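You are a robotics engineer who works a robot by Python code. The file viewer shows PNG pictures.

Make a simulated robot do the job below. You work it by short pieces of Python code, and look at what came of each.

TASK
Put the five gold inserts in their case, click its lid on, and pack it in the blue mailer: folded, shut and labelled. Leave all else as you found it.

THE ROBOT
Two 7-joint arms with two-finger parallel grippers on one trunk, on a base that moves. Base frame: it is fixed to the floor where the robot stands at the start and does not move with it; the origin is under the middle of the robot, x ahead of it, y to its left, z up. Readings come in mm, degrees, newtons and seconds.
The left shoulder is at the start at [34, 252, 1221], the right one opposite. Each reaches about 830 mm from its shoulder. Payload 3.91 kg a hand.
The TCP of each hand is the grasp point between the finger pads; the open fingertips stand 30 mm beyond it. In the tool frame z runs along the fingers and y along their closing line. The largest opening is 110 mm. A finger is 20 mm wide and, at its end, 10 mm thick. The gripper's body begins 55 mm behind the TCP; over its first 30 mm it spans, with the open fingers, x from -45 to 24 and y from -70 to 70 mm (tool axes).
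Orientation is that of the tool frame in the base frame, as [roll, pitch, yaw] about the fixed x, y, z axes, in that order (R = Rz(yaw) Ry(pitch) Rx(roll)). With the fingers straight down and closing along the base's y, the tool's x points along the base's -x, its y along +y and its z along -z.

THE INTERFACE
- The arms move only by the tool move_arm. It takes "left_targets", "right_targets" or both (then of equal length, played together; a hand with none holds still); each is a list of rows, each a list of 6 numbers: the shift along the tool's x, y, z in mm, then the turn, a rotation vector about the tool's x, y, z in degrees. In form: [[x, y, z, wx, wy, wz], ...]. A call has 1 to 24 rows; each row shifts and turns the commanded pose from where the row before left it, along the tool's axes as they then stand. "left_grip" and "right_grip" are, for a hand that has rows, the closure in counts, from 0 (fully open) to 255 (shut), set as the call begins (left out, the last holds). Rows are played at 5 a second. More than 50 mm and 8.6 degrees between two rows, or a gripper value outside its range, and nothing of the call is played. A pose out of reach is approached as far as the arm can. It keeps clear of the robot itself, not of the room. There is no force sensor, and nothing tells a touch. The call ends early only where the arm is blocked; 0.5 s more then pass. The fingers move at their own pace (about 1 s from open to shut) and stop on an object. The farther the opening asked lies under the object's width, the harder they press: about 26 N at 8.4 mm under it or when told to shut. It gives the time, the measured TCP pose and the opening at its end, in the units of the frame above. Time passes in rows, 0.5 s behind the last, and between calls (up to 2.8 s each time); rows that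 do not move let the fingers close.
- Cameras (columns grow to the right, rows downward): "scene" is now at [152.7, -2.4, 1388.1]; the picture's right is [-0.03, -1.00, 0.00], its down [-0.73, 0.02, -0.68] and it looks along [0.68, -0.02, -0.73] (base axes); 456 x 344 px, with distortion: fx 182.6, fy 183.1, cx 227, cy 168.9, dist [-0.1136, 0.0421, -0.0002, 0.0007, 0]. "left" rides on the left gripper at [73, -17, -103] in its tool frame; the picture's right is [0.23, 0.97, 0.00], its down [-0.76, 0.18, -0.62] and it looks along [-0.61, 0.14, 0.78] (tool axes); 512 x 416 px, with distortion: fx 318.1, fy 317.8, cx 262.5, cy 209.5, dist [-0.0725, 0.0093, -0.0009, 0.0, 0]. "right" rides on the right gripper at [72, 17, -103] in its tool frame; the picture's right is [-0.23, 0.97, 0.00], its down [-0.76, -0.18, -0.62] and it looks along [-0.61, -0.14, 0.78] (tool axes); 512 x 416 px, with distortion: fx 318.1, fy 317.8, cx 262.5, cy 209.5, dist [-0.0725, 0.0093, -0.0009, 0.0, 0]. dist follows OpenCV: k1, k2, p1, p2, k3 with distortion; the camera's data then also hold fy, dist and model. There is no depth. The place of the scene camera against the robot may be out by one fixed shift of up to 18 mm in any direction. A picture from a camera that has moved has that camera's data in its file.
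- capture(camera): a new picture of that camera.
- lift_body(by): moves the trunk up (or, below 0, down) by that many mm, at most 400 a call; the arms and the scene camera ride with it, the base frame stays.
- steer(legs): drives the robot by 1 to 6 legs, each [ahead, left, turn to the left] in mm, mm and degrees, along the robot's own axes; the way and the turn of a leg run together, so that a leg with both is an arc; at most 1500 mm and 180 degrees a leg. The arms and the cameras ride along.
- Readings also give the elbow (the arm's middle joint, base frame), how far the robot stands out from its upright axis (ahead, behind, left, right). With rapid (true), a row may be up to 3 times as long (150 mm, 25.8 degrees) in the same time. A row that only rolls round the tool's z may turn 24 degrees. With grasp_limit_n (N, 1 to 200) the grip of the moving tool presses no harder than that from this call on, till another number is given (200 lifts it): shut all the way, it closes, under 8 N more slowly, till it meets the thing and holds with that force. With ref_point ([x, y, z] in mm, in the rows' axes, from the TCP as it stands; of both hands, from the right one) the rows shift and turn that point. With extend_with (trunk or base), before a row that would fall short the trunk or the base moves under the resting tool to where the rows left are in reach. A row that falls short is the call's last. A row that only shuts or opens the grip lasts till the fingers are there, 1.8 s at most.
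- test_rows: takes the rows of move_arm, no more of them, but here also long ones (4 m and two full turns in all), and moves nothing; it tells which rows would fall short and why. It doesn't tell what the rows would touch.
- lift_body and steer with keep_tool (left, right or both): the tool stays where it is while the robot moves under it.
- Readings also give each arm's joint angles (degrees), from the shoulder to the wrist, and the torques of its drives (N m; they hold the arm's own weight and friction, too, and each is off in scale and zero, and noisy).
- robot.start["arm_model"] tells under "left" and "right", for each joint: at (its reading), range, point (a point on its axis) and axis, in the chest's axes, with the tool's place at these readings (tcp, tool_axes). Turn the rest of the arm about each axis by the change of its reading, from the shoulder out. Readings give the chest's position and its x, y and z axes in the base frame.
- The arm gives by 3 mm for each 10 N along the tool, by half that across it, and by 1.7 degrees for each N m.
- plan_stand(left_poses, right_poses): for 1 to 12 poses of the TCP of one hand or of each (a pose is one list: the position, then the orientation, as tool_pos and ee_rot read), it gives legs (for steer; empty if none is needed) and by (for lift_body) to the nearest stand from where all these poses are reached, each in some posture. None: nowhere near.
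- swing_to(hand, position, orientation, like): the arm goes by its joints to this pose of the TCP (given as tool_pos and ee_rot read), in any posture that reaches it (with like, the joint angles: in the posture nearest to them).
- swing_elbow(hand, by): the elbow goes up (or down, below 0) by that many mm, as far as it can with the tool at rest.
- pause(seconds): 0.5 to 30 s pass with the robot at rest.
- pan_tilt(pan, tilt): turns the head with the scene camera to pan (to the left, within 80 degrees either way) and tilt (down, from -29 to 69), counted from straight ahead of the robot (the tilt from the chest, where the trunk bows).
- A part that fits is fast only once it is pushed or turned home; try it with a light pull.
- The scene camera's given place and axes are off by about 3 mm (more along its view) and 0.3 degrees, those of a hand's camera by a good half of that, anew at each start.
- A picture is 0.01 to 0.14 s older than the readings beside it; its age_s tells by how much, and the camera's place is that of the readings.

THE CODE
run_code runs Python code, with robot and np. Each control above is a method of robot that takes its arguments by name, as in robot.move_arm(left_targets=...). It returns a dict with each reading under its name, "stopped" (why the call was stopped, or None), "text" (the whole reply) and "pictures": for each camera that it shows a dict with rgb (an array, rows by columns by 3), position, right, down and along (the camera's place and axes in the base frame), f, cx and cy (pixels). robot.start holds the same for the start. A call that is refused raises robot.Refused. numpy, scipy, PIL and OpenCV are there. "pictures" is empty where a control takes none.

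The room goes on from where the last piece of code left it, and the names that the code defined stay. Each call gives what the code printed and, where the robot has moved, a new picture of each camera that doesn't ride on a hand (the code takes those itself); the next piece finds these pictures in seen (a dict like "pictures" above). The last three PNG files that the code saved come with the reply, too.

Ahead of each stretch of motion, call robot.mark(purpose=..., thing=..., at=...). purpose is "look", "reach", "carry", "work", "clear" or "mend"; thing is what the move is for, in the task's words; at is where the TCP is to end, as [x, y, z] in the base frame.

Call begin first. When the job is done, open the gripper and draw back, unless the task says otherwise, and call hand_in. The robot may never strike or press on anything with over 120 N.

Request:
begin()

```text
The code runs in /workdir/runs/start0.
time_s: 0.0
left_tool_pos: [566.6, 196.3, 1023.1]
left_ee_rot: [-180.0, 0.1, -179.9]
left_finger_gap: 109.8
left_joint angles: [130.5, 22.4, -133.8, 78.5, 121.8, -64.3, 39.9]
left_joint torques: [19.84, -2.67, 4.49, -3.39, -0.05, 0.05, -0.15]
left_elbow: [331.8, 361.6, 1332.9]
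right_tool_pos: [417.4, -237.1, 968.9]
right_ee_rot: [179.9, 0.1, 180.0]
right_finger_gap: 110.0
right_joint angles: [63.5, 43.9, -47.6, 116.4, -113.4, 110.4, -123.1]
right_joint torques: [13.27, 4.54, 7.31, 2.25, 0.09, 0.01, -0.03]
right_elbow: [235.6, -463.8, 1060.3]
trunk travel left (down, up): [-475.0, 39.0]
robot x, y, heading: [0.4, 4.2, -0.1]
stands out: [618.0, 280.0, 440.0, 545.0]
chest position: [14.2, 0.7, 1226.5]
chest axes: [[0.9604, 0.0, -0.2788], [0.0, 1.0, 0.0], [0.2788, 0.0, 0.9604]]
head pan, tilt: [-1.5, 47.1]
at 0 s; pictures: scene
```

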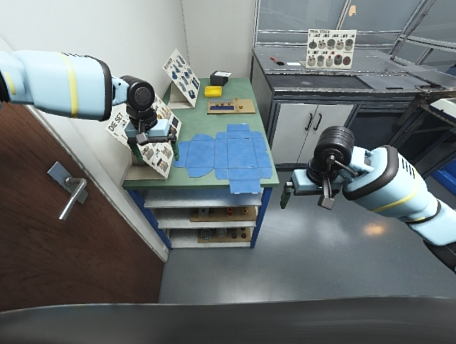

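```python
import os, cv2, pickle
from PIL import Image
print(os.getcwd())
print({k:(v if k not in('pictures','text') else None) for k,v in robot.start.items()})
def save(p,name,s=1,crop=None):
    im=Image.fromarray(p['rgb'])
    if crop: im=im.crop(crop)
    if s!=1: im=im.resize((int(im.width*s),int(im.height*s)),Image.BICUBIC)
    im.save(name)
r=robot.capture(camera='scene'); ps=r['pictures']['scene']; print({k:v for k,v in ps.items() if k!='rgb'})
save(ps,'s0.png',6,(100,40,290,210))
pl=robot.capture(camera='left')['pictures']['left']; save(pl,'l0.png',2)
pr=robot.capture(camera='right')['pictures']['right']; save(pr,'r0.png',2)
print({k:v for k,v in pl.items() if k!='rgb'})
```

```text
/workdir/runs/start0
{'stopped': None, 'text': None, 'time_s': 0.0, 'left_tool_pos': [566.6, 196.3, 1023.1], 'left_ee_rot': [-180.0, 0.1, -179.9], 'left_finger_gap': 109.8, 'left_joint angles': [130.5, 22.4, -133.8, 78.5, 121.8, -64.3, 39.9], 'left_joint torques': [19.84, -2.67, 4.49, -3.39, -0.05, 0.05, -0.15], 'left_elbow': [331.8, 361.6, 1332.9], 'right_tool_pos': [417.4, -237.1, 968.9], 'right_ee_rot': [179.9, 0.1, 180.0], 'right_finger_gap': 110.0, 'right_joint angles': [63.5, 43.9, -47.6, 116.4, -113.4, 110.4, -123.1], 'right_joint torques': [13.27, 4.54, 7.31, 2.25, 0.09, 0.01, -0.03], 'right_elbow': [235.6, -463.8, 1060.3], 'trunk travel left (down, up)': [-475.0, 39.0], 'robot x, y, heading': [0.4, 4.2, -0.1], 'stands out': [618.0, 280.0, 440.0, 545.0], 'chest position': [14.2, 0.7, 1226.5], 'chest axes': [[0.9604, 0.0, -0.2788], [0.0, 1.0, 0.0], [0.2788, 0.0, 0.9604]], 'head pan, tilt': [-1.5, 47.1], 'pictures': None, 'arm_model': {'left': {'at': [130.46, 22.41, -133.82, 78.51, 121.78, -64.31, 39.9], 'range': [[-66.0, 170.0], [-23.0, 147.0], [-147.0, 147.0], [2.0, 144.0],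 [-164.0, 164.0], [-115.0, 115.0], [-172.0, 172.0]], 'point': [[20.0, 182.0, 0.0], [20.0, 252.0, 0.0], [90.2, 290.1, 59.9], [273.8, 358.9, 189.2], [367.8, 317.3, 187.1], [531.9, 196.6, 140.8], [547.3, 196.6, 88.0]], 'axis': [[0.0, -1.0, 0.0], [-0.6489, 0.0, 0.7608], [-0.7034, -0.3813, -0.5999], [0.2674, 0.6401, -0.7203], [-0.7856, 0.5777, 0.2217], [-0.6152, -0.7677, -0.1794], [-0.2805, 0.0005, 0.9598]], 'slides': [False, False, False, False, False, False, False], 'tcp': [585.2, 196.5, -41.6], 'tool_axes': [[-0.9598, -0.0009, -0.2805], [-0.0007, 1.0, -0.0007], [0.2805, -0.0005, -0.9598]]}, 'right': {'at': [63.46, 43.94, -47.6, 116.41, -113.45, 110.45, -123.13], 'range': [[-66.0, 170.0], [-23.0, 147.0], [-147.0, 147.0], [2.0, 144.0], [-164.0, 164.0], [-115.0, 115.0], [-172.0, 172.0]], 'point': [[20.0, -182.0, 0.0], [20.0, -252.0, 0.0], [84.3, -321.3, -32.1], [257.2, -467.0, -95.9], [323.3, -401.4, -52.5], [405.6, -237.4, 47.4], [421.0, -237.4, -5.4]], 'axis': [[0.0, -1.0, 0.0], [-0.4469, 0.0, -0.8946], [0.6442, -0.6939, -0.3218], [-0.0885, -0.4855, 0.8697], [0.3939, 0.7849, 0.4783], [-0.8041, 0.5463, -0.2344], [0.2796, -0.0004, -0.9601]], 'slides': [False, False, False, False, False, False, False], 'tcp': [458.7, -237.5, -135.0], 'tool_axes': [[-0.9601, -0.0002, -0.2796], [-0.0001, 1.0, -0.0004], [0.2796, -0.0004, -0.9601]]}}}
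{'position': array([ 152.7,   -2.4, 1388.1]), 'right': array([-0.026 , -0.9997,  0.    ]), 'down': array([-0.7321,  0.019 , -0.6809]), 'along': array([ 0.6807, -0.0177, -0.7324]), 'f': 182.6, 'cx': 227.0, 'cy': 168.9, 'fy': 183.1, 'dist': array([-0.1136,  0.0421, -0.0002,  0.0007,  0.    ]), 'model': 'radial', 'age_s': 0.028}
{'position': array([ 492.3,  179.6, 1126.9]), 'right': array([-0.2274,  0.9738, -0.001 ]), 'down': array([0.7605, 0.1782, 0.6243]), 'along': array([ 0.6081,  0.1413, -0.7811]), 'f': 318.1, 'cx': 262.5, 'cy': 209.5, 'fy': 317.8, 'dist': array([-0.0725,  0.0093, -0.0009,  0.    ,  0.    ]), 'model': 'radial', 'age_s': 0.021}
at 0 s; pictures: s0.png, l0.png, r0.png
```

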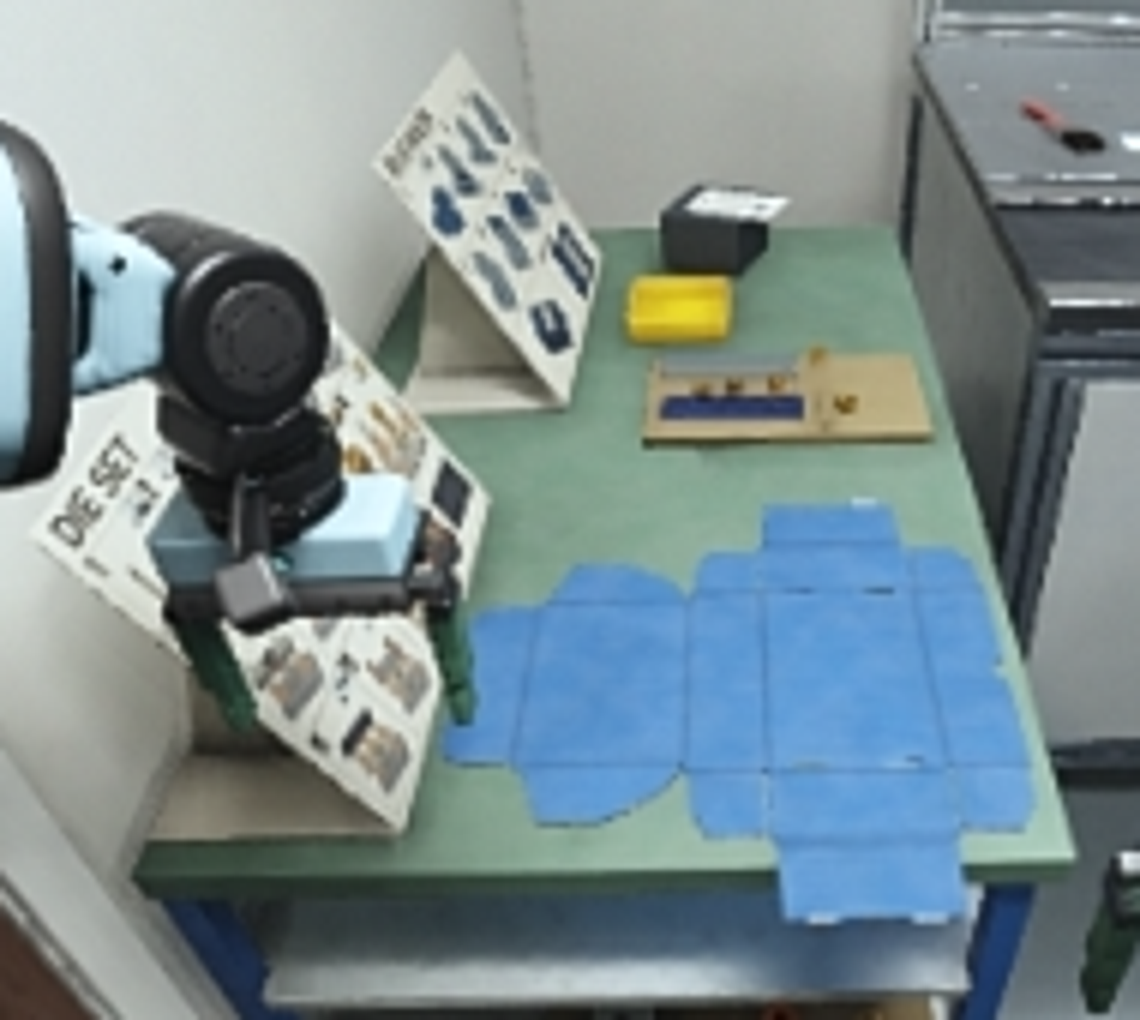

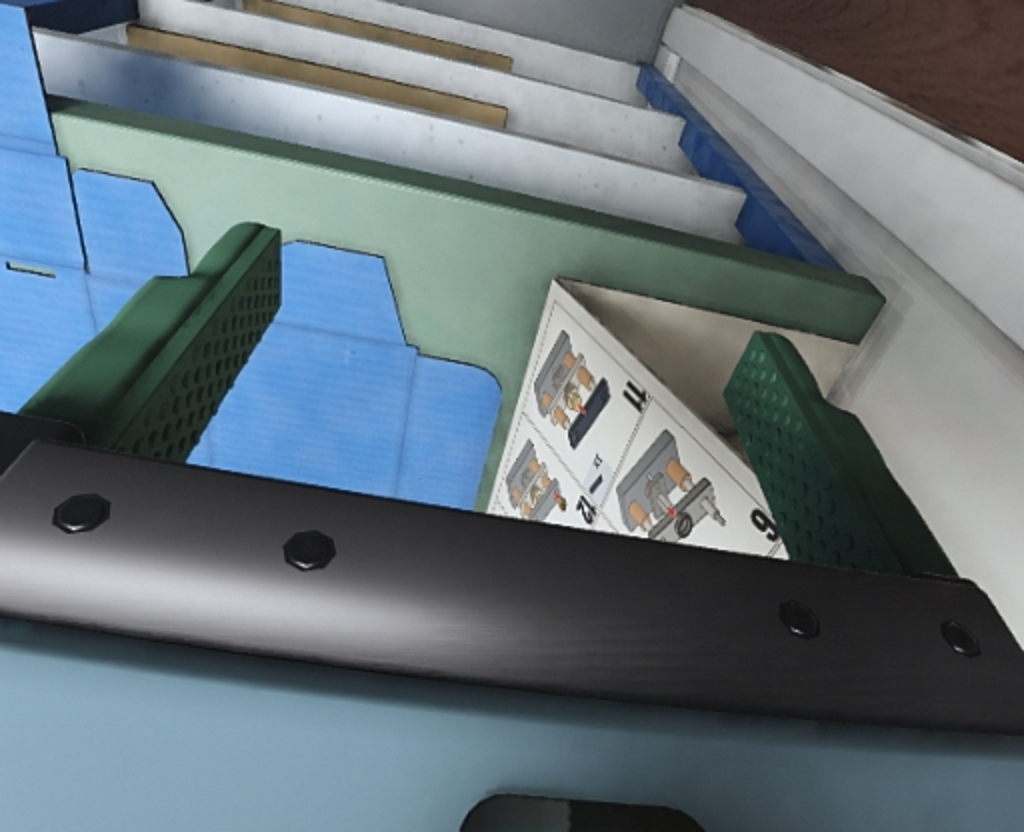

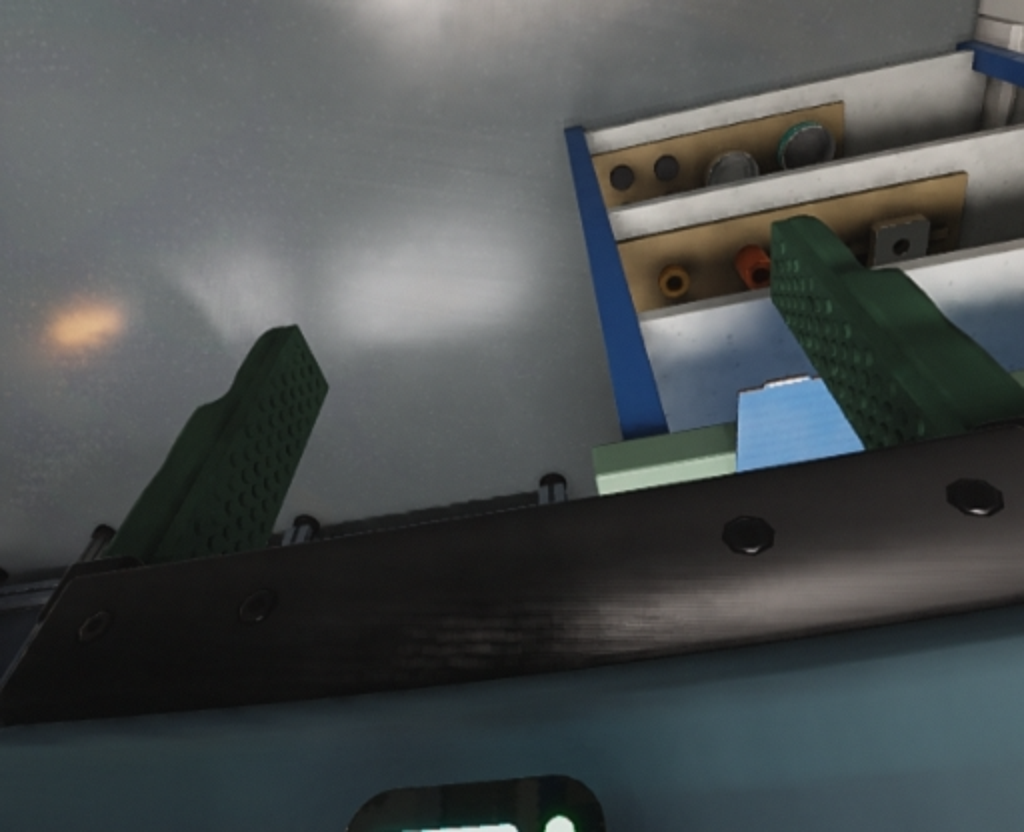

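```python
src = r'''
import numpy as np, cv2, pickle
from PIL import Image, ImageDraw
from scipy.spatial.transform import Rotation as Rot, Slerp
def K_of(p): return np.array([[p['f'],0,p['cx']],[0,p.get('fy',p['f']),p['cy']],[0,0,1.]])
def Rc(p):
    M=np.array([p['right'],p['down'],p['along']],float)
    U,S,Vt=np.linalg.svd(M); return U@Vt
def ray(p,uv):
    uv=np.array(uv,float).reshape(-1,1,2)
    n=cv2.undistortPointsIter(uv,K_of(p),np.array(p['dist'],float),None,None,(3,100,1e-9)).reshape(-1,2)
    d=np.c_[n,np.ones(len(n))]@Rc(p)
    return d/np.linalg.norm(d,axis=1,keepdims=True)
def onz(p,uv,z):
    d=ray(p,uv); o=np.array(p['position'],float)
    t=(z-o[2])/d[:,2]; r=o+d*t[:,None]
    return r[0] if len(r)==1 else r
def onplane(p,uv,P0,n):
    d=ray(p,uv); o=np.array(p['position'],float); n=np.array(n,float)
    t=((np.array(P0)-o)@n)/(d@n); r=o+d*t[:,None]
    return r[0] if len(r)==1 else r
def proj(p,X):
    X=np.array(X,float).reshape(-1,3)
    c=(X-np.array(p['position']))@Rc(p).T
    x=c[:,0]/c[:,2]; y=c[:,1]/c[:,2]; k1,k2,p1,p2,k3=p['dist']
    r2=x*x+y*y; g=1+k1*r2+k2*r2*r2+k3*r2**3
    xd=x*g+2*p1*x*y+p2*(r2+2*x*x); yd=y*g+p1*(r2+2*y*y)+2*p2*x*y
    uv=np.c_[p['f']*xd+p['cx'],p.get('fy',p['f'])*yd+p['cy']]
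    uv[(c[:,2]<=1)|(r2>4)]=-1e4
    return uv
def tri(obs):
    A=np.zeros((3,3)); b=np.zeros(3); L=[]
    for p,uv in obs:
        d=ray(p,uv)[0]; o=np.array(p['position'],float); M=np.eye(3)-np.outer(d,d); A+=M; b+=M@o; L.append((o,M))
    X=np.linalg.solve(A,b)
    return X,[float(np.linalg.norm(M@(X-o))) for o,M in L]
def ortho(p,z,xr,yr,s=2,name=None,grid=20):
    # picture: up = +x, left = +y
    xs=np.arange(xr[1],xr[0],-1/s); ys=np.arange(yr[1],yr[0],-1/s)
    Y,X=np.meshgrid(ys,xs)
    uv=proj(p,np.c_[X.ravel(),Y.ravel(),np.full(X.size,z)]).astype(np.float32)
    im=cv2.remap(p['rgb'],uv[:,0].reshape(X.shape),uv[:,1].reshape(X.shape),cv2.INTER_CUBIC)
    I=Image.fromarray(im)
    if grid:
        d=ImageDraw.Draw(I)
        for x in range(int(np.ceil(xr[0]/grid))*grid,int(xr[1]),grid):
            v=(xr[1]-x)*s; d.line([(0,v),(8,v)],fill=(255,0,0)); d.text((10,v-5),str(x),fill=(255,0,0))
            for y in range(int(np.ceil(yr[0]/grid))*grid,int(yr[1]),grid):
                u=(yr[1]-y)*s; d.ellipse([u-1,v-1,u+1,v+1],fill=(255,0,0))
        for y in range(int(np.ceil(yr[0]/grid))*grid,int(yr[1]),grid):
            u=(yr[1]-y)*s; d.line([(u,0),(u,8)],fill=(255,0,0)); d.text((u-8,10),str(y),fill=(255,0,0))
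    if name: I.save(name)
    return I
def save(p,name,s=1,crop=None,rot=False,pts=None,lines=None):
    im=Image.fromarray(p['rgb']); x0=y0=0
    if crop: im=im.crop(crop); x0,y0=crop[:2]
    if s!=1: im=im.resize((int(im.width*s),int(im.height*s)),Image.BICUBIC)
    d=ImageDraw.Draw(im)
    f=lambda uv:((uv[0]+.5-x0)*s,(uv[1]+.5-y0)*s)
    if pts is not None:
        for uv in proj(p,pts):
            u,v=f(uv); d.ellipse([u-2,v-2,u+2,v+2],fill=(255,0,0))
    if lines is not None:
        for a,b in lines:
            q=proj(p,np.linspace(a,b,12))
            if (q>-5000).all(): d.line([f(k) for k in q],fill=(255,0,0))
    if rot: im=im.rotate(180)
    im.save(name)
def px(u,v,s=2,crop=(0,0)):
    return (u/s-.5+crop[0], v/s-.5+crop[1])
'''
open('h1.py','w').write(src); exec(src)
np.set_printoptions(precision=1,suppress=True,linewidth=160)
S=lambda u,v:px(u,v,6,(100,40))
for n,a,b in [('stand corner',S(404,830),px(556,279)),('dust flap corner',S(535,822),px(384,257)),('dust/lid corner',S(520,766),px(417,347)),('ear',S(765,836),px(75,169)),('bench corner L',S(135,875),px(860,340))]:
    print(n,tri([(ps,a),(pl,b)]))
print('tab corner',tri([(ps,S(965,915)),(pr,px(740,392))]))
print('bench corner R',tri([(ps,S(1075,857)),(pr,px(599,493))]))
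```

```text
stand corner (array([630.5, 228.3, 828.5]), [1.0577449878392777, 1.0577449878392335])
dust flap corner (array([639.7, 140.7, 824.5]), [1.3071881946471353, 1.3071881946471255])
dust/lid corner (array([698.2, 161.7, 815.3]), [1.5178147129604216, 1.517814712960213])
ear (array([629.2, -15.2, 817.6]), [0.9760720523804761, 0.9760720523805702])
bench corner L (array([672.4, 477.5, 728.5]), [1.3951947447542614, 1.3951947447541282])
tab corner (array([ 584.2, -149.7,  779.1]), [1.8219503090401827, 1.8219503090402922])
bench corner R (array([ 638.5, -239.8,  779.7]), [4.086938103487879, 4.086938103487726])
at 0 s; pictures: none, as the robot has not moved
```

```python
save(pl,'a.png',4,(0,0,300,260))
save(pr,'b.png',4,(260,0,512,260))
save(ps,'c.png',8,(115,150,290,260))
```

```text
at 0 s; pictures: a.png, b.png, c.png
```

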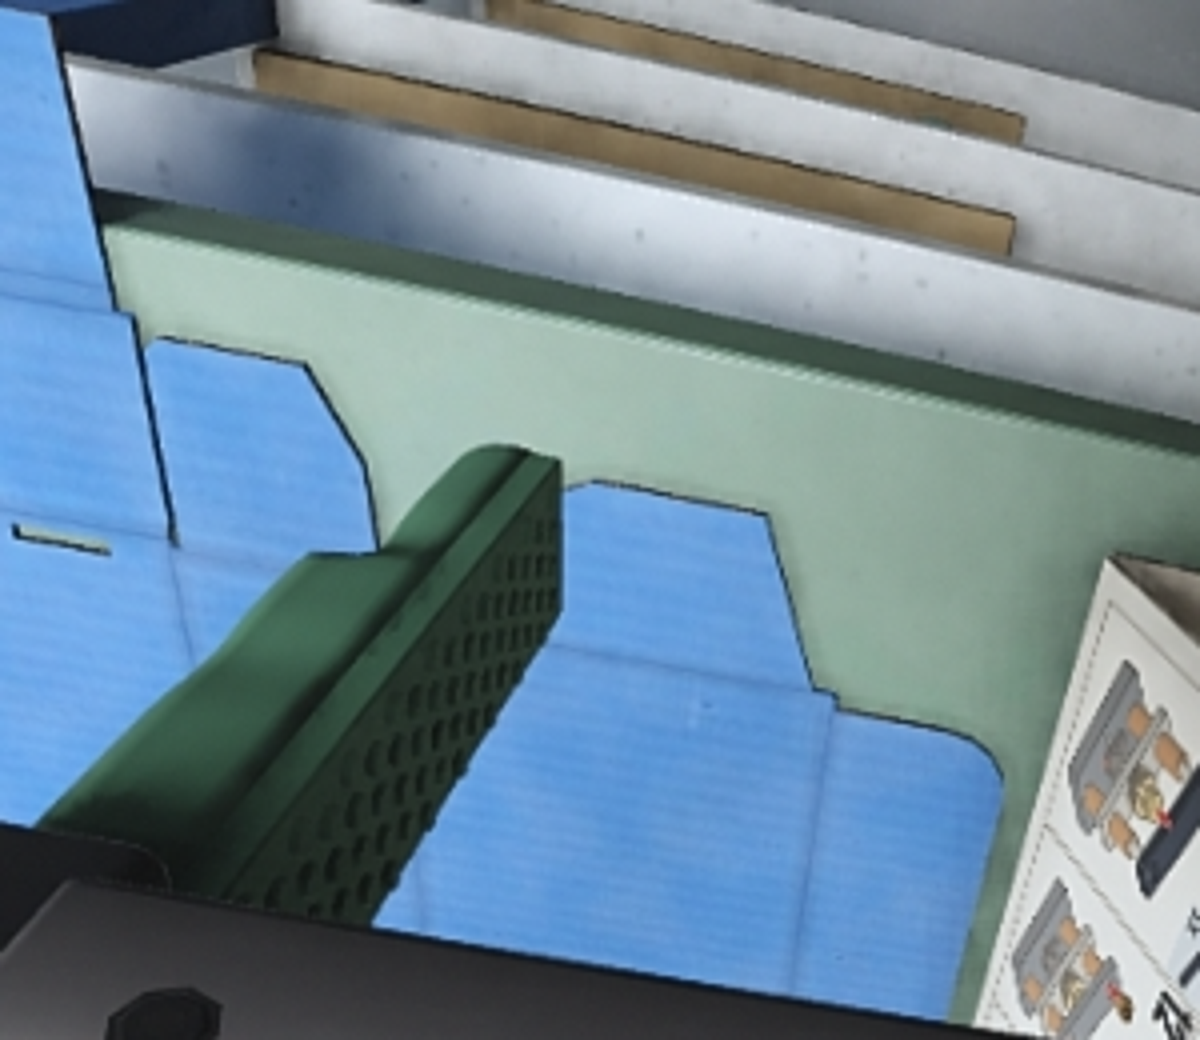

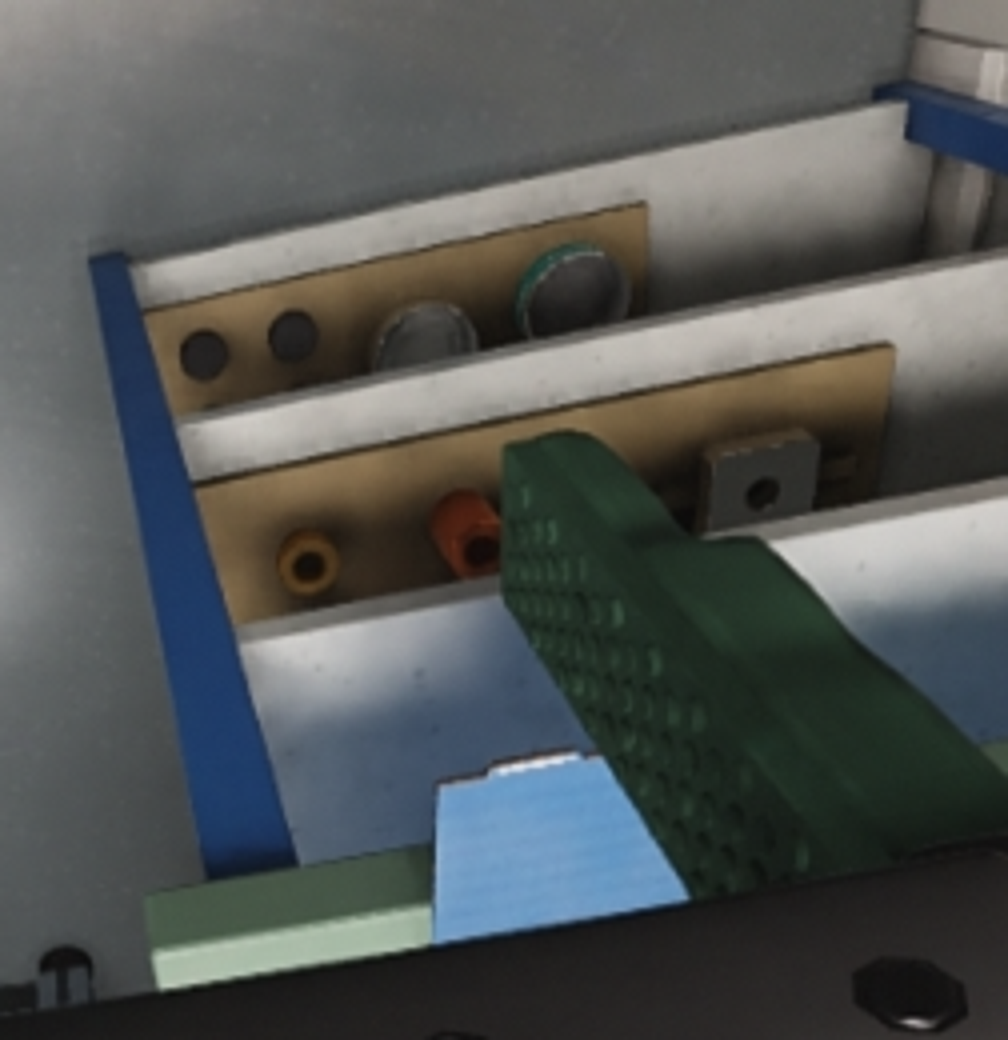

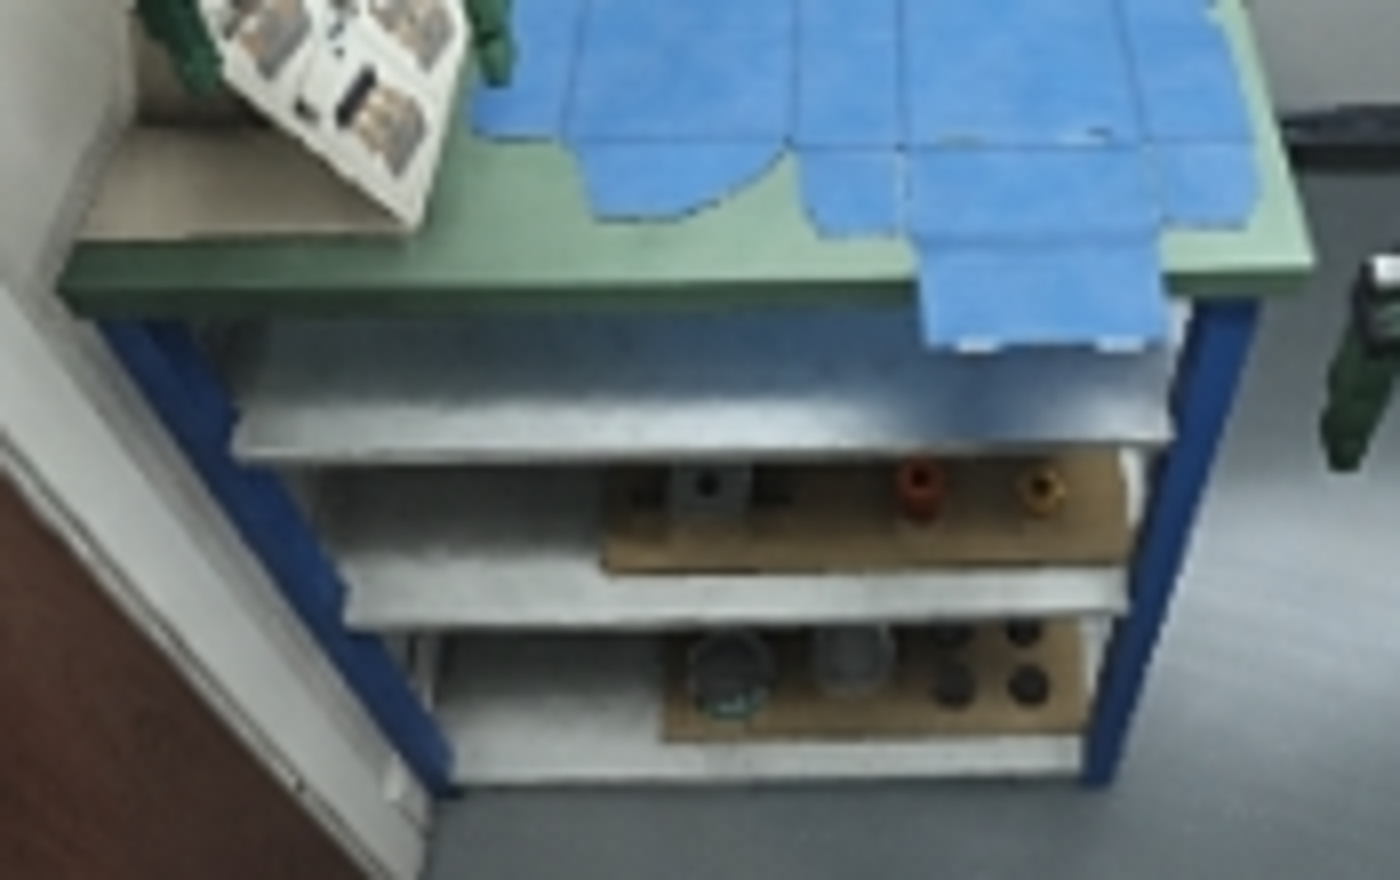

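```python
from scipy.optimize import least_squares
A=lambda u,v:px(u,v,4,(0,0)); B=lambda u,v:px(u,v,4,(260,0)); C=lambda u,v:px(u,v,8,(115,150))
pts=[ # name, onplane, obs
('stand',1,[('s',C(412,232)),('l',A(1112,556))]),
('dust',1,[('s',C(595,219)),('l',A(768,515))]),
('dust2',1,[('s',C(683,217)),('l',A(595,481))]),
('ear1',1,[('s',C(822,238)),('l',A(306,364))]),
('basec',1,[('s',C(902,148)),('l',A(175,545))]),
('slot',1,[('s',C(963,140)),('l',A(62,540))]),
('tabc',1,[('s',C(1163,342)),('r',B(438,785))]),
('tab',1,[('s',C(1121,347)),('r',B(534,763))]),
('bcR',1,[('s',C(1314,265)),('r',B(153,952))]),
('b2',0,[('s',C(603,570)),('l',A(1016,217)),('r',B(893,345))]),
('b3',0,[('s',C(665,740)),('l',A(1024,116)),('r',B(647,202))]),
('h1',0,[('s',C(708,484)),('r',B(762,492))]),
('h2',0,[('s',C(1043,485)),('r',B(308,565))]),
('h3',0,[('s',C(1028,685)),('r',B(204,355))]),
('h4',0,[('s',C(954,685)),('r',B(293,336))]),
('shL',0,[('s',C(453,778)),('r',B(908,104))]),
]
def adj(p,d,w):
    q=dict(p); q['position']=np.array(p['position'])+d; R=Rot.from_rotvec(np.radians(w)).as_matrix()
    for k in('right','down','along'): q[k]=R@np.array(p[k])
    return q
cams={'s':ps,'l':pl,'r':pr}
X0=[tri([(cams[c],uv) for c,uv in o])[0] for n,f,o in pts]
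def res(v):
    cs={c:adj(cams[c],v[1+6*i:4+6*i],v[4+6*i:7+6*i]) for i,c in enumerate('slr')}
    r=list(v[1:4]/12)+list(v[4:7]/.3)+list(v[7:10]/1.7)+list(v[10:13]/.2)+list(v[13:16]/1.7)+list(v[16:19]/.2)
    for i,(n,f,o) in enumerate(pts):
        X=v[19+3*i:22+3*i]
        if f: r.append((X[2]-v[0])/2)
        for c,uv in o: r+=list((proj(cs[c],X)[0]-uv)/.5)
    return np.array(r)
sol=least_squares(res,np.r_[800,np.zeros(18),np.ravel(X0)])
v=sol.x; print(v[:19], sol.cost); cov=np.linalg.inv(sol.jac.T@sol.jac); print(np.sqrt(np.diag(cov))[:7])
for i,p_ in enumerate(pts): print(p_[0],v[19+3*i:22+3*i])
ps2=adj(ps,v[1:4],v[4:7]); ZT=v[0]
ortho(ps2,ZT,(520,1500),(-300,450),1.2,'a.png',grid=50)
```

```text
[803.2  -3.6 -10.5   5.8   0.1   0.3  -0.1  -0.1   0.   -0.1  -0.   -0.   -0.    0.2   0.2   0.   -0.   -0.1   0. ] 4.910557925804841
[3.2 4.2 3.4 4.  0.2 0.2 0.2]
stand [642.  231.2 803.7]
dust [651.5 136.8 802.9]
dust2 [651.9  89.9 802.8]
ear1 [635.1  15.  803.1]
basec [696.4 -28.9 803.5]
slot [702.  -62.5 803.2]
tabc [ 564.5 -155.3  802.5]
tab [ 561.5 -130.9  804.1]
bcR [ 607.2 -239.1  803.1]
b2 [650.3 195.2 396.3]
b3 [650.3 193.2  63.5]
h1 [706.8 116.9 426.8]
h2 [ 694.7 -133.5  431.6]
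h3 [ 694.5 -146.8   61.5]
h4 [693.1 -77.4  67.4]
shL [619.4 385.1  57.4]
at 0 s; pictures: a.png
```

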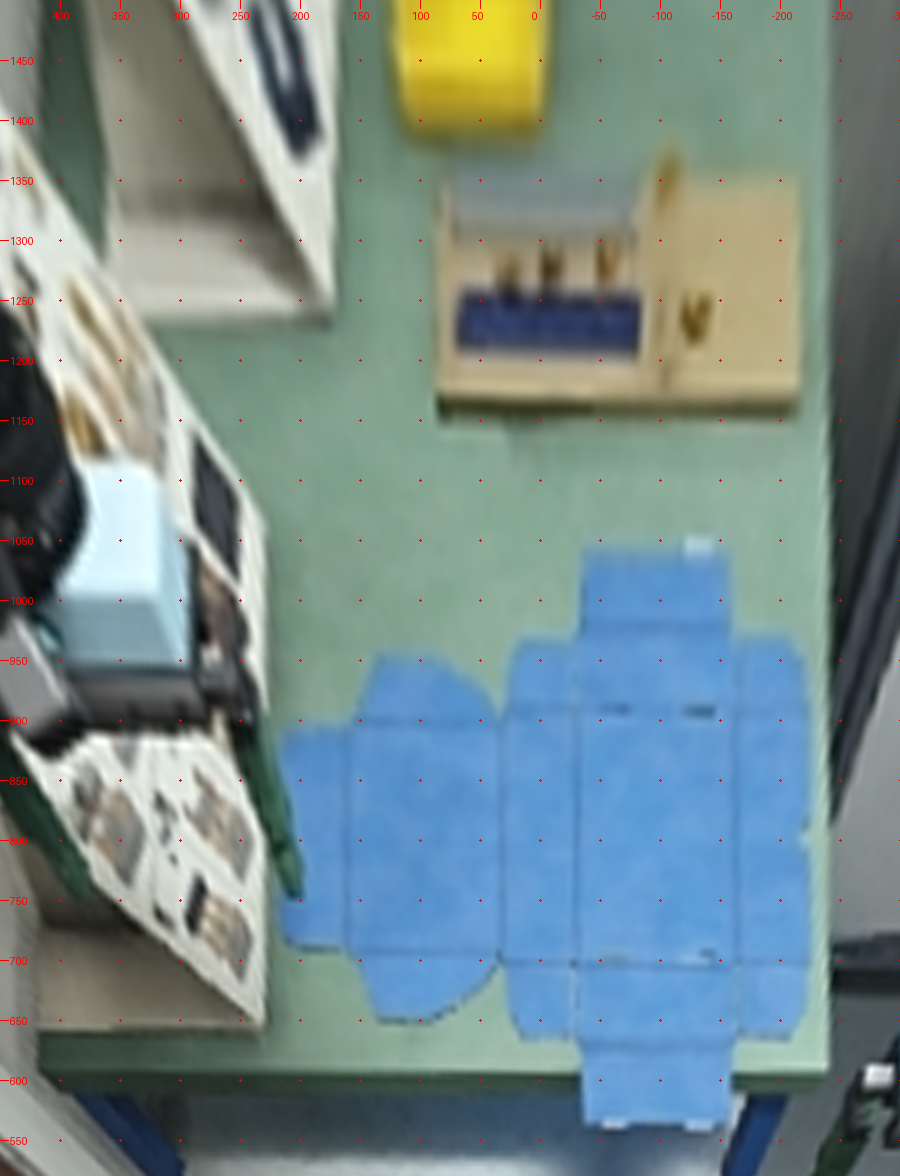

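```python
SH=v[1:4].copy()
robot.mark(purpose='look',thing='floor beside the bench')
r=robot.pan_tilt(pan=-45,tilt=47)
p1=robot.capture(camera='scene')['pictures']['scene']
save(p1,'a.png',2.5)
ortho(adj(p1,SH,[0,0,0]),0,(-600,2200),(-2000,600),0.4,'b.png',grid=200)
ortho(ps2,0,(-600,2200),(-2000,900),0.4,'c.png',grid=200)
```

```text
at 2 s; pictures: scene, a.png, b.png, c.png
```

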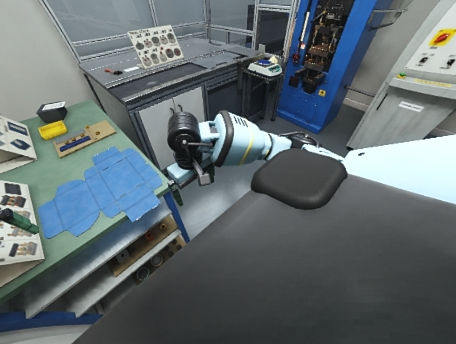

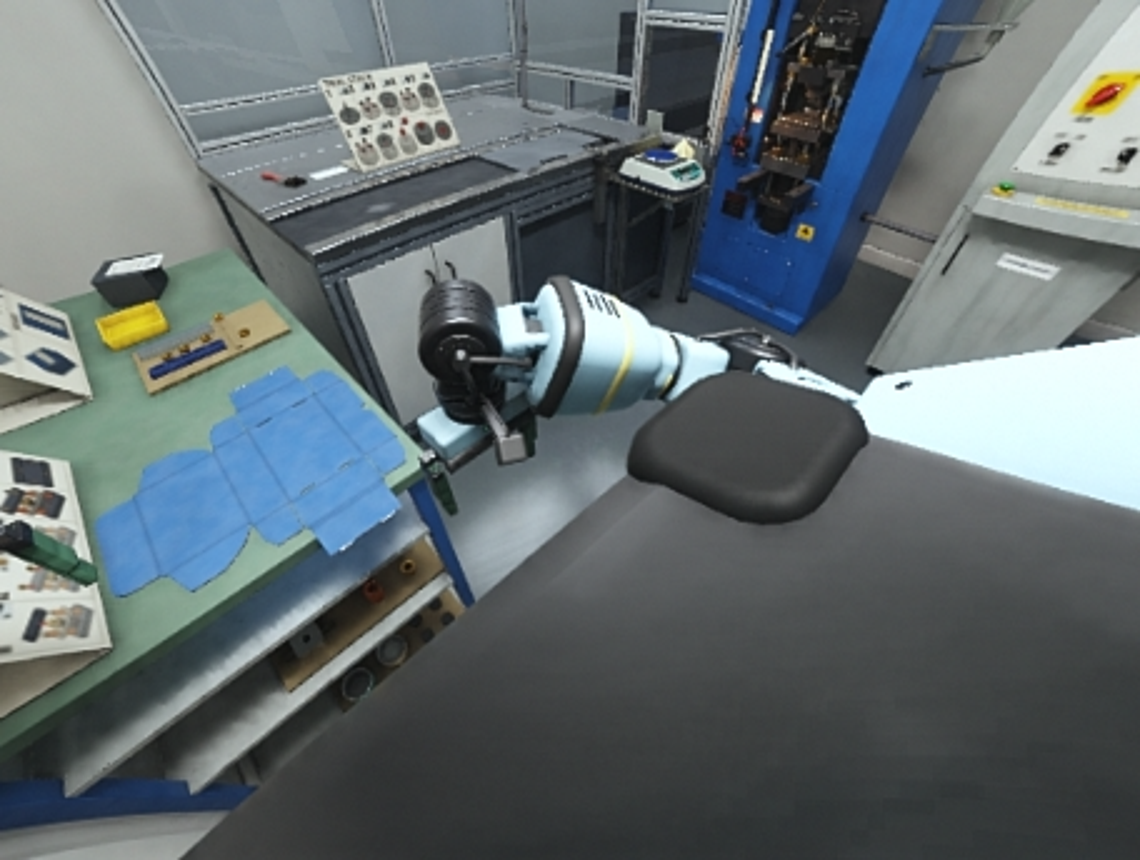

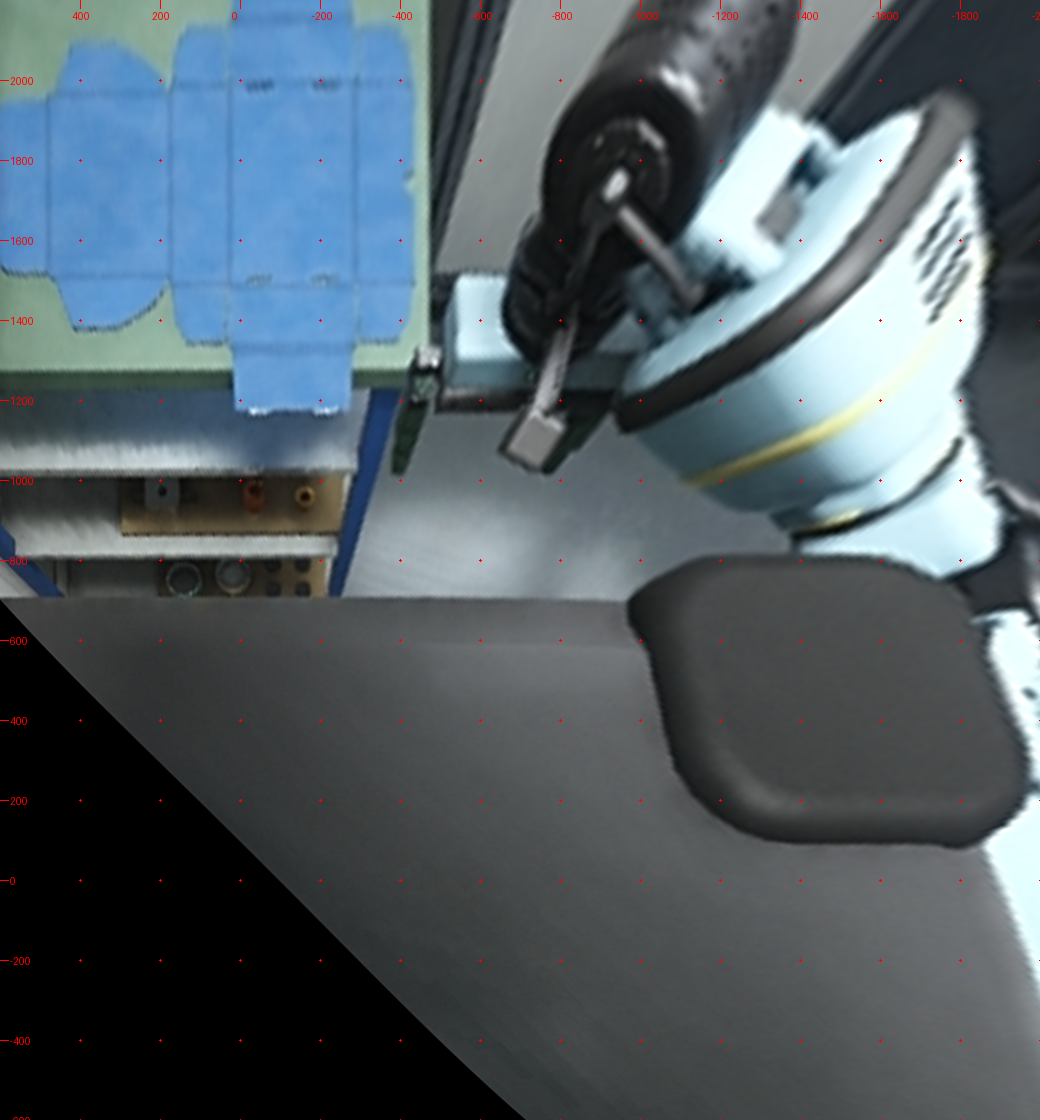

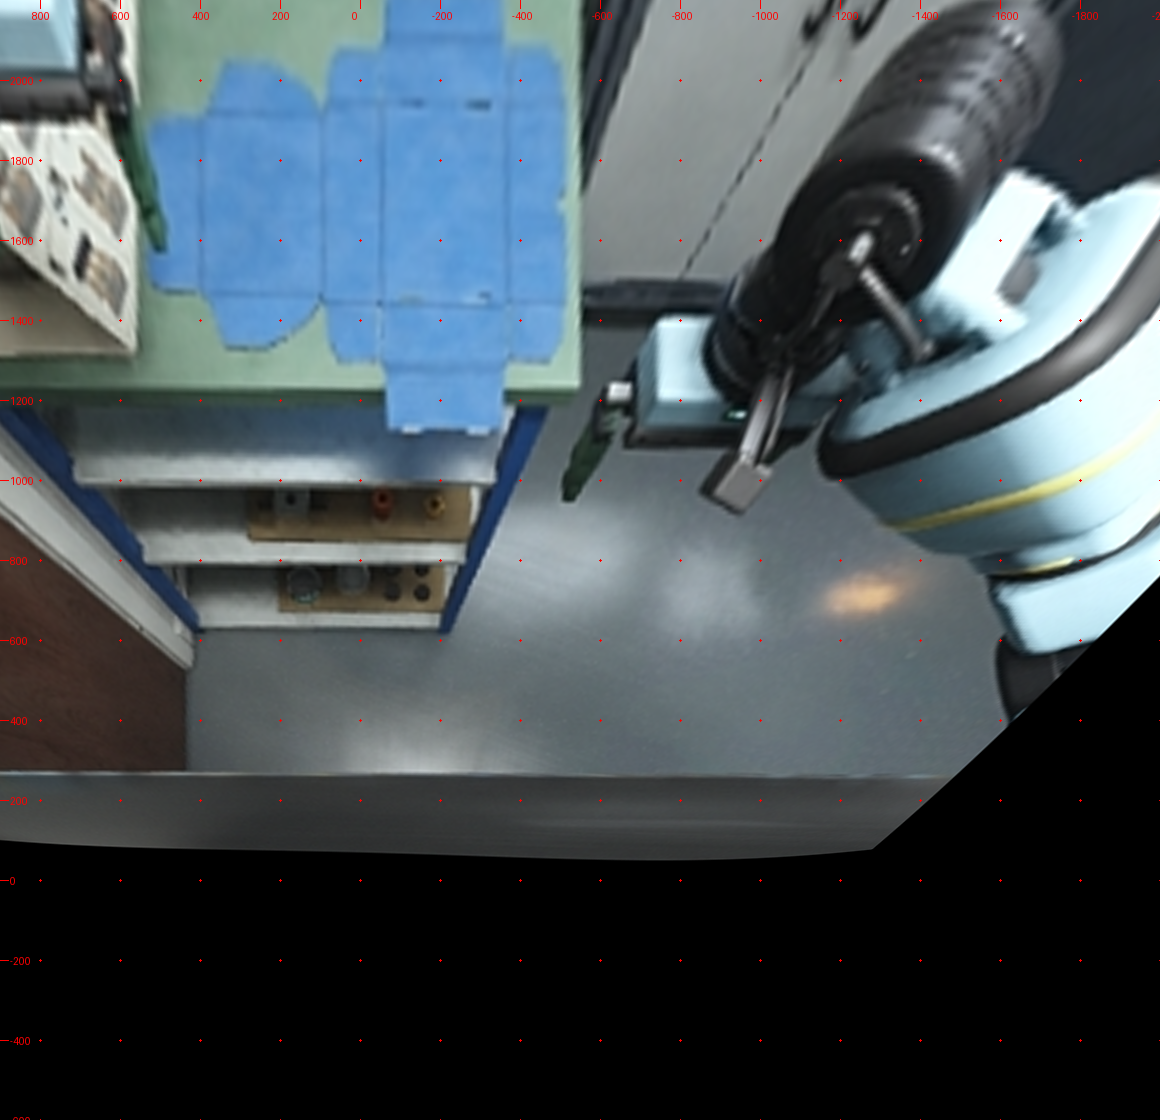

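```python
p1a=adj(p1,SH,[0,0,0]); print(p1['position'])
D=lambda u,v:px(u,v,2.5)
print('disp base',onz(ps2,[S(665,268),S(740,276),S(768,245)],800))
print('label',tri([(ps2,S(738,205)),(p1a,D(135,264))]))
print('bench far',onz(ps2,[S(893,228),S(600,228)],800))
for z in (850,900,950,1000): print(z,onz(ps2,[S(1045,300),S(918,48)],z).ravel(), onz(p1a,[D(308,250),D(200,160),D(610,145)],z).ravel())
print('floor',onz(p1a,[D(682,302),D(795,335),D(695,290),D(868,372)],0))
save(ps,'a.png',10,(195,60,270,125)); save(p1,'b.png',10,(30,95,125,165))
print({k:v for k,v in r.items() if k not in('pictures','text')})
```

```text
[ 125.9  -64.8 1388. ]
disp base [[1618.4   81.3  800. ]
 [1587.4  -18.7  800. ]
 [1692.5  -58.6  800. ]]
label (array([1579.7,  -18.2,  897.4]), [2.9148931661640467, 2.914893166164179])
bench far [[1753.  -239.6  800. ]
 [1768.6  180.8  800. ]]
850 [1394.9 -374.6  850.  2566.2 -377.1  850. ] [ 1433.4  -382.7   850.   2629.6  -397.    850.   1464.8 -1651.6   850. ]
900 [1280.4 -341.4  900.  2344.  -343.6  900. ] [ 1312.8  -354.5   900.   2399.   -367.4   900.   1341.4 -1506.7   900. ]
950 [1165.9 -308.1  950.  2121.7 -310.1  950. ] [ 1192.3  -326.2   950.   2168.5  -337.8   950.   1217.9 -1361.7   950. ]
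1000 [1051.3 -274.9 1000.  1899.5 -276.6 1000. ] [ 1071.7  -297.9  1000.   1937.9  -308.2  1000.   1094.5 -1216.8  1000. ]
floor [[ 1249.9 -2100.      0. ]
 [  648.2 -2281.9     0. ]
 [ 1272.1 -2264.3     0. ]
 [  249.3 -2268.8     0. ]]
{'stopped': None, 'time_s': 1.5, 'left_tool_pos': [566.6, 196.3, 1023.0], 'left_ee_rot': [-180.0, 0.1, -179.9], 'left_finger_gap': 109.8, 'left_joint angles': [130.5, 22.4, -133.8, 78.5, 121.8, -64.3, 39.9], 'left_joint torques': [19.98, -1.63, 5.76, -3.9, -0.06, 0.13, -0.12], 'left_elbow': [331.8, 361.6, 1332.9], 'right_tool_pos': [417.4, -237.1, 968.9], 'right_ee_rot': [179.9, 0.0, 180.0], 'right_finger_gap': 110.0, 'right_joint angles': [63.5, 43.9, -47.6, 116.4, -113.4, 110.5, -123.1], 'right_joint torques': [13.22, 4.53, 7.22, 2.25, 0.06, 0.01, -0.05], 'right_elbow': [235.6, -463.8, 1060.3], 'trunk travel left (down, up)': [-475.0, 39.0], 'robot x, y, heading': [0.4, 4.2, -0.1], 'stands out': [618.0, 280.0, 440.0, 545.0], 'chest position': [14.2, 0.7, 1226.5], 'chest axes': [[0.9604, 0.0, -0.2788], [0.0, 1.0, 0.0], [0.2788, 0.0, 0.9604]], 'head pan, tilt': [-44.9, 47.1]}
at 2 s; pictures: a.png, b.png
```

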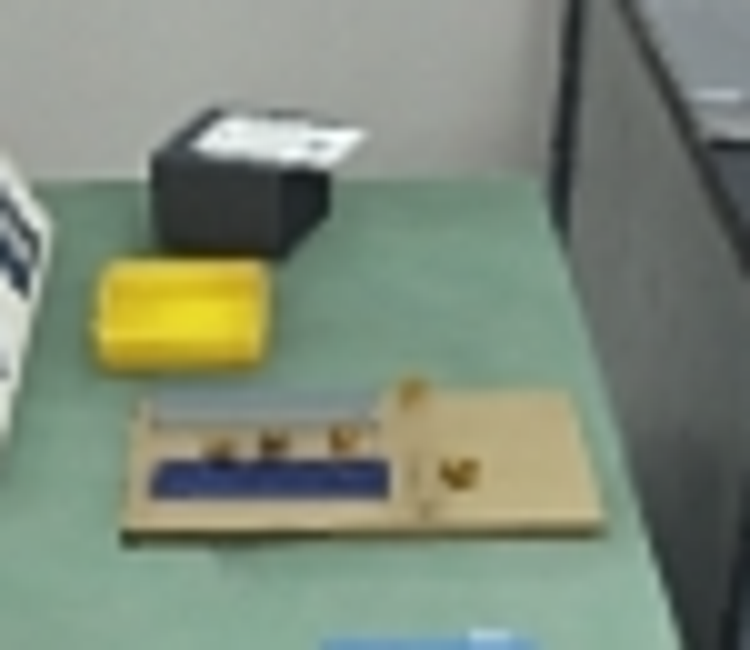

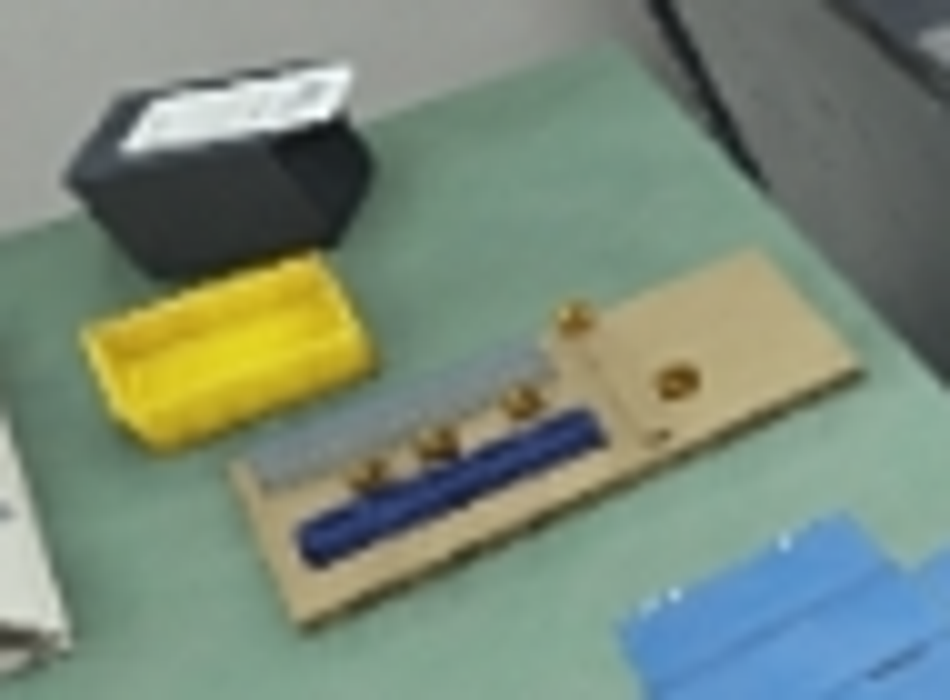

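```python
def arc(dx,dy,th):
    t=np.radians(th)
    if abs(t)<1e-6: return [dx,dy,th]
    V=np.array([[np.sin(t),-(1-np.cos(t))],[1-np.cos(t),np.sin(t)]])/t
    a=np.linalg.solve(V,[dx,dy]); return [float(a[0]),float(a[1]),th]
def show(r):
    print({k:v for k,v in r.items() if k not in('pictures','text')})
legs=[arc(920,-704,90),[120,0,0]]; print(legs)
robot.mark(purpose='reach',thing='the bench with the inserts, case and mailer',at=[1157,-163,969])
r=robot.steer(legs=legs); show(r)
r=robot.pan_tilt(pan=-8,tilt=52)
ps=robot.capture(camera='scene')['pictures']['scene']; pl=robot.capture(camera='left')['pictures']['left']; pr=robot.capture(camera='right')['pictures']['right']
save(ps,'a.png',3); save(pl,'b.png',2,rot=True); save(pr,'c.png',2,rot=True)
```

```text
[[169.6460032938488, -1275.4866173574562, 90], [120, 0, 0]]
{'stopped': None, 'time_s': 14.2, 'left_tool_pos': [712.0, 0.2, 1023.8], 'left_ee_rot': [-180.0, 0.1, -89.3], 'left_finger_gap': 109.8, 'left_joint angles': [130.5, 22.4, -133.8, 78.5, 121.8, -64.3, 39.9], 'left_joint torques': [20.33, -1.78, 6.39, -3.17, -0.07, 0.16, -0.13], 'left_elbow': [551.5, -236.7, 1328.4], 'right_tool_pos': [1145.2, -144.2, 969.2], 'right_ee_rot': [180.0, 0.2, -89.3], 'right_finger_gap': 110.0, 'right_joint angles': [63.5, 43.9, -47.6, 116.4, -113.4, 110.5, -123.1], 'right_joint torques': [13.31, 4.65, 7.23, 2.16, 0.03, -0.02, -0.05], 'right_elbow': [1380.4, -322.6, 1064.5], 'trunk travel left (down, up)': [-475.0, 39.0], 'robot x, y, heading': [911.2, -564.2, 90.7], 'stands out': [617.0, 280.0, 440.0, 545.0], 'chest position': [913.8, -549.7, 1226.9], 'chest axes': [[-0.0108, 0.9605, -0.2782], [-0.9999, -0.0113, 0.0], [-0.0031, 0.2781, 0.9605]], 'head pan, tilt': [-44.9, 47.1], 'cut short': 'leg 1'}
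at 16 s; pictures: scene, a.png, b.png, c.png
```

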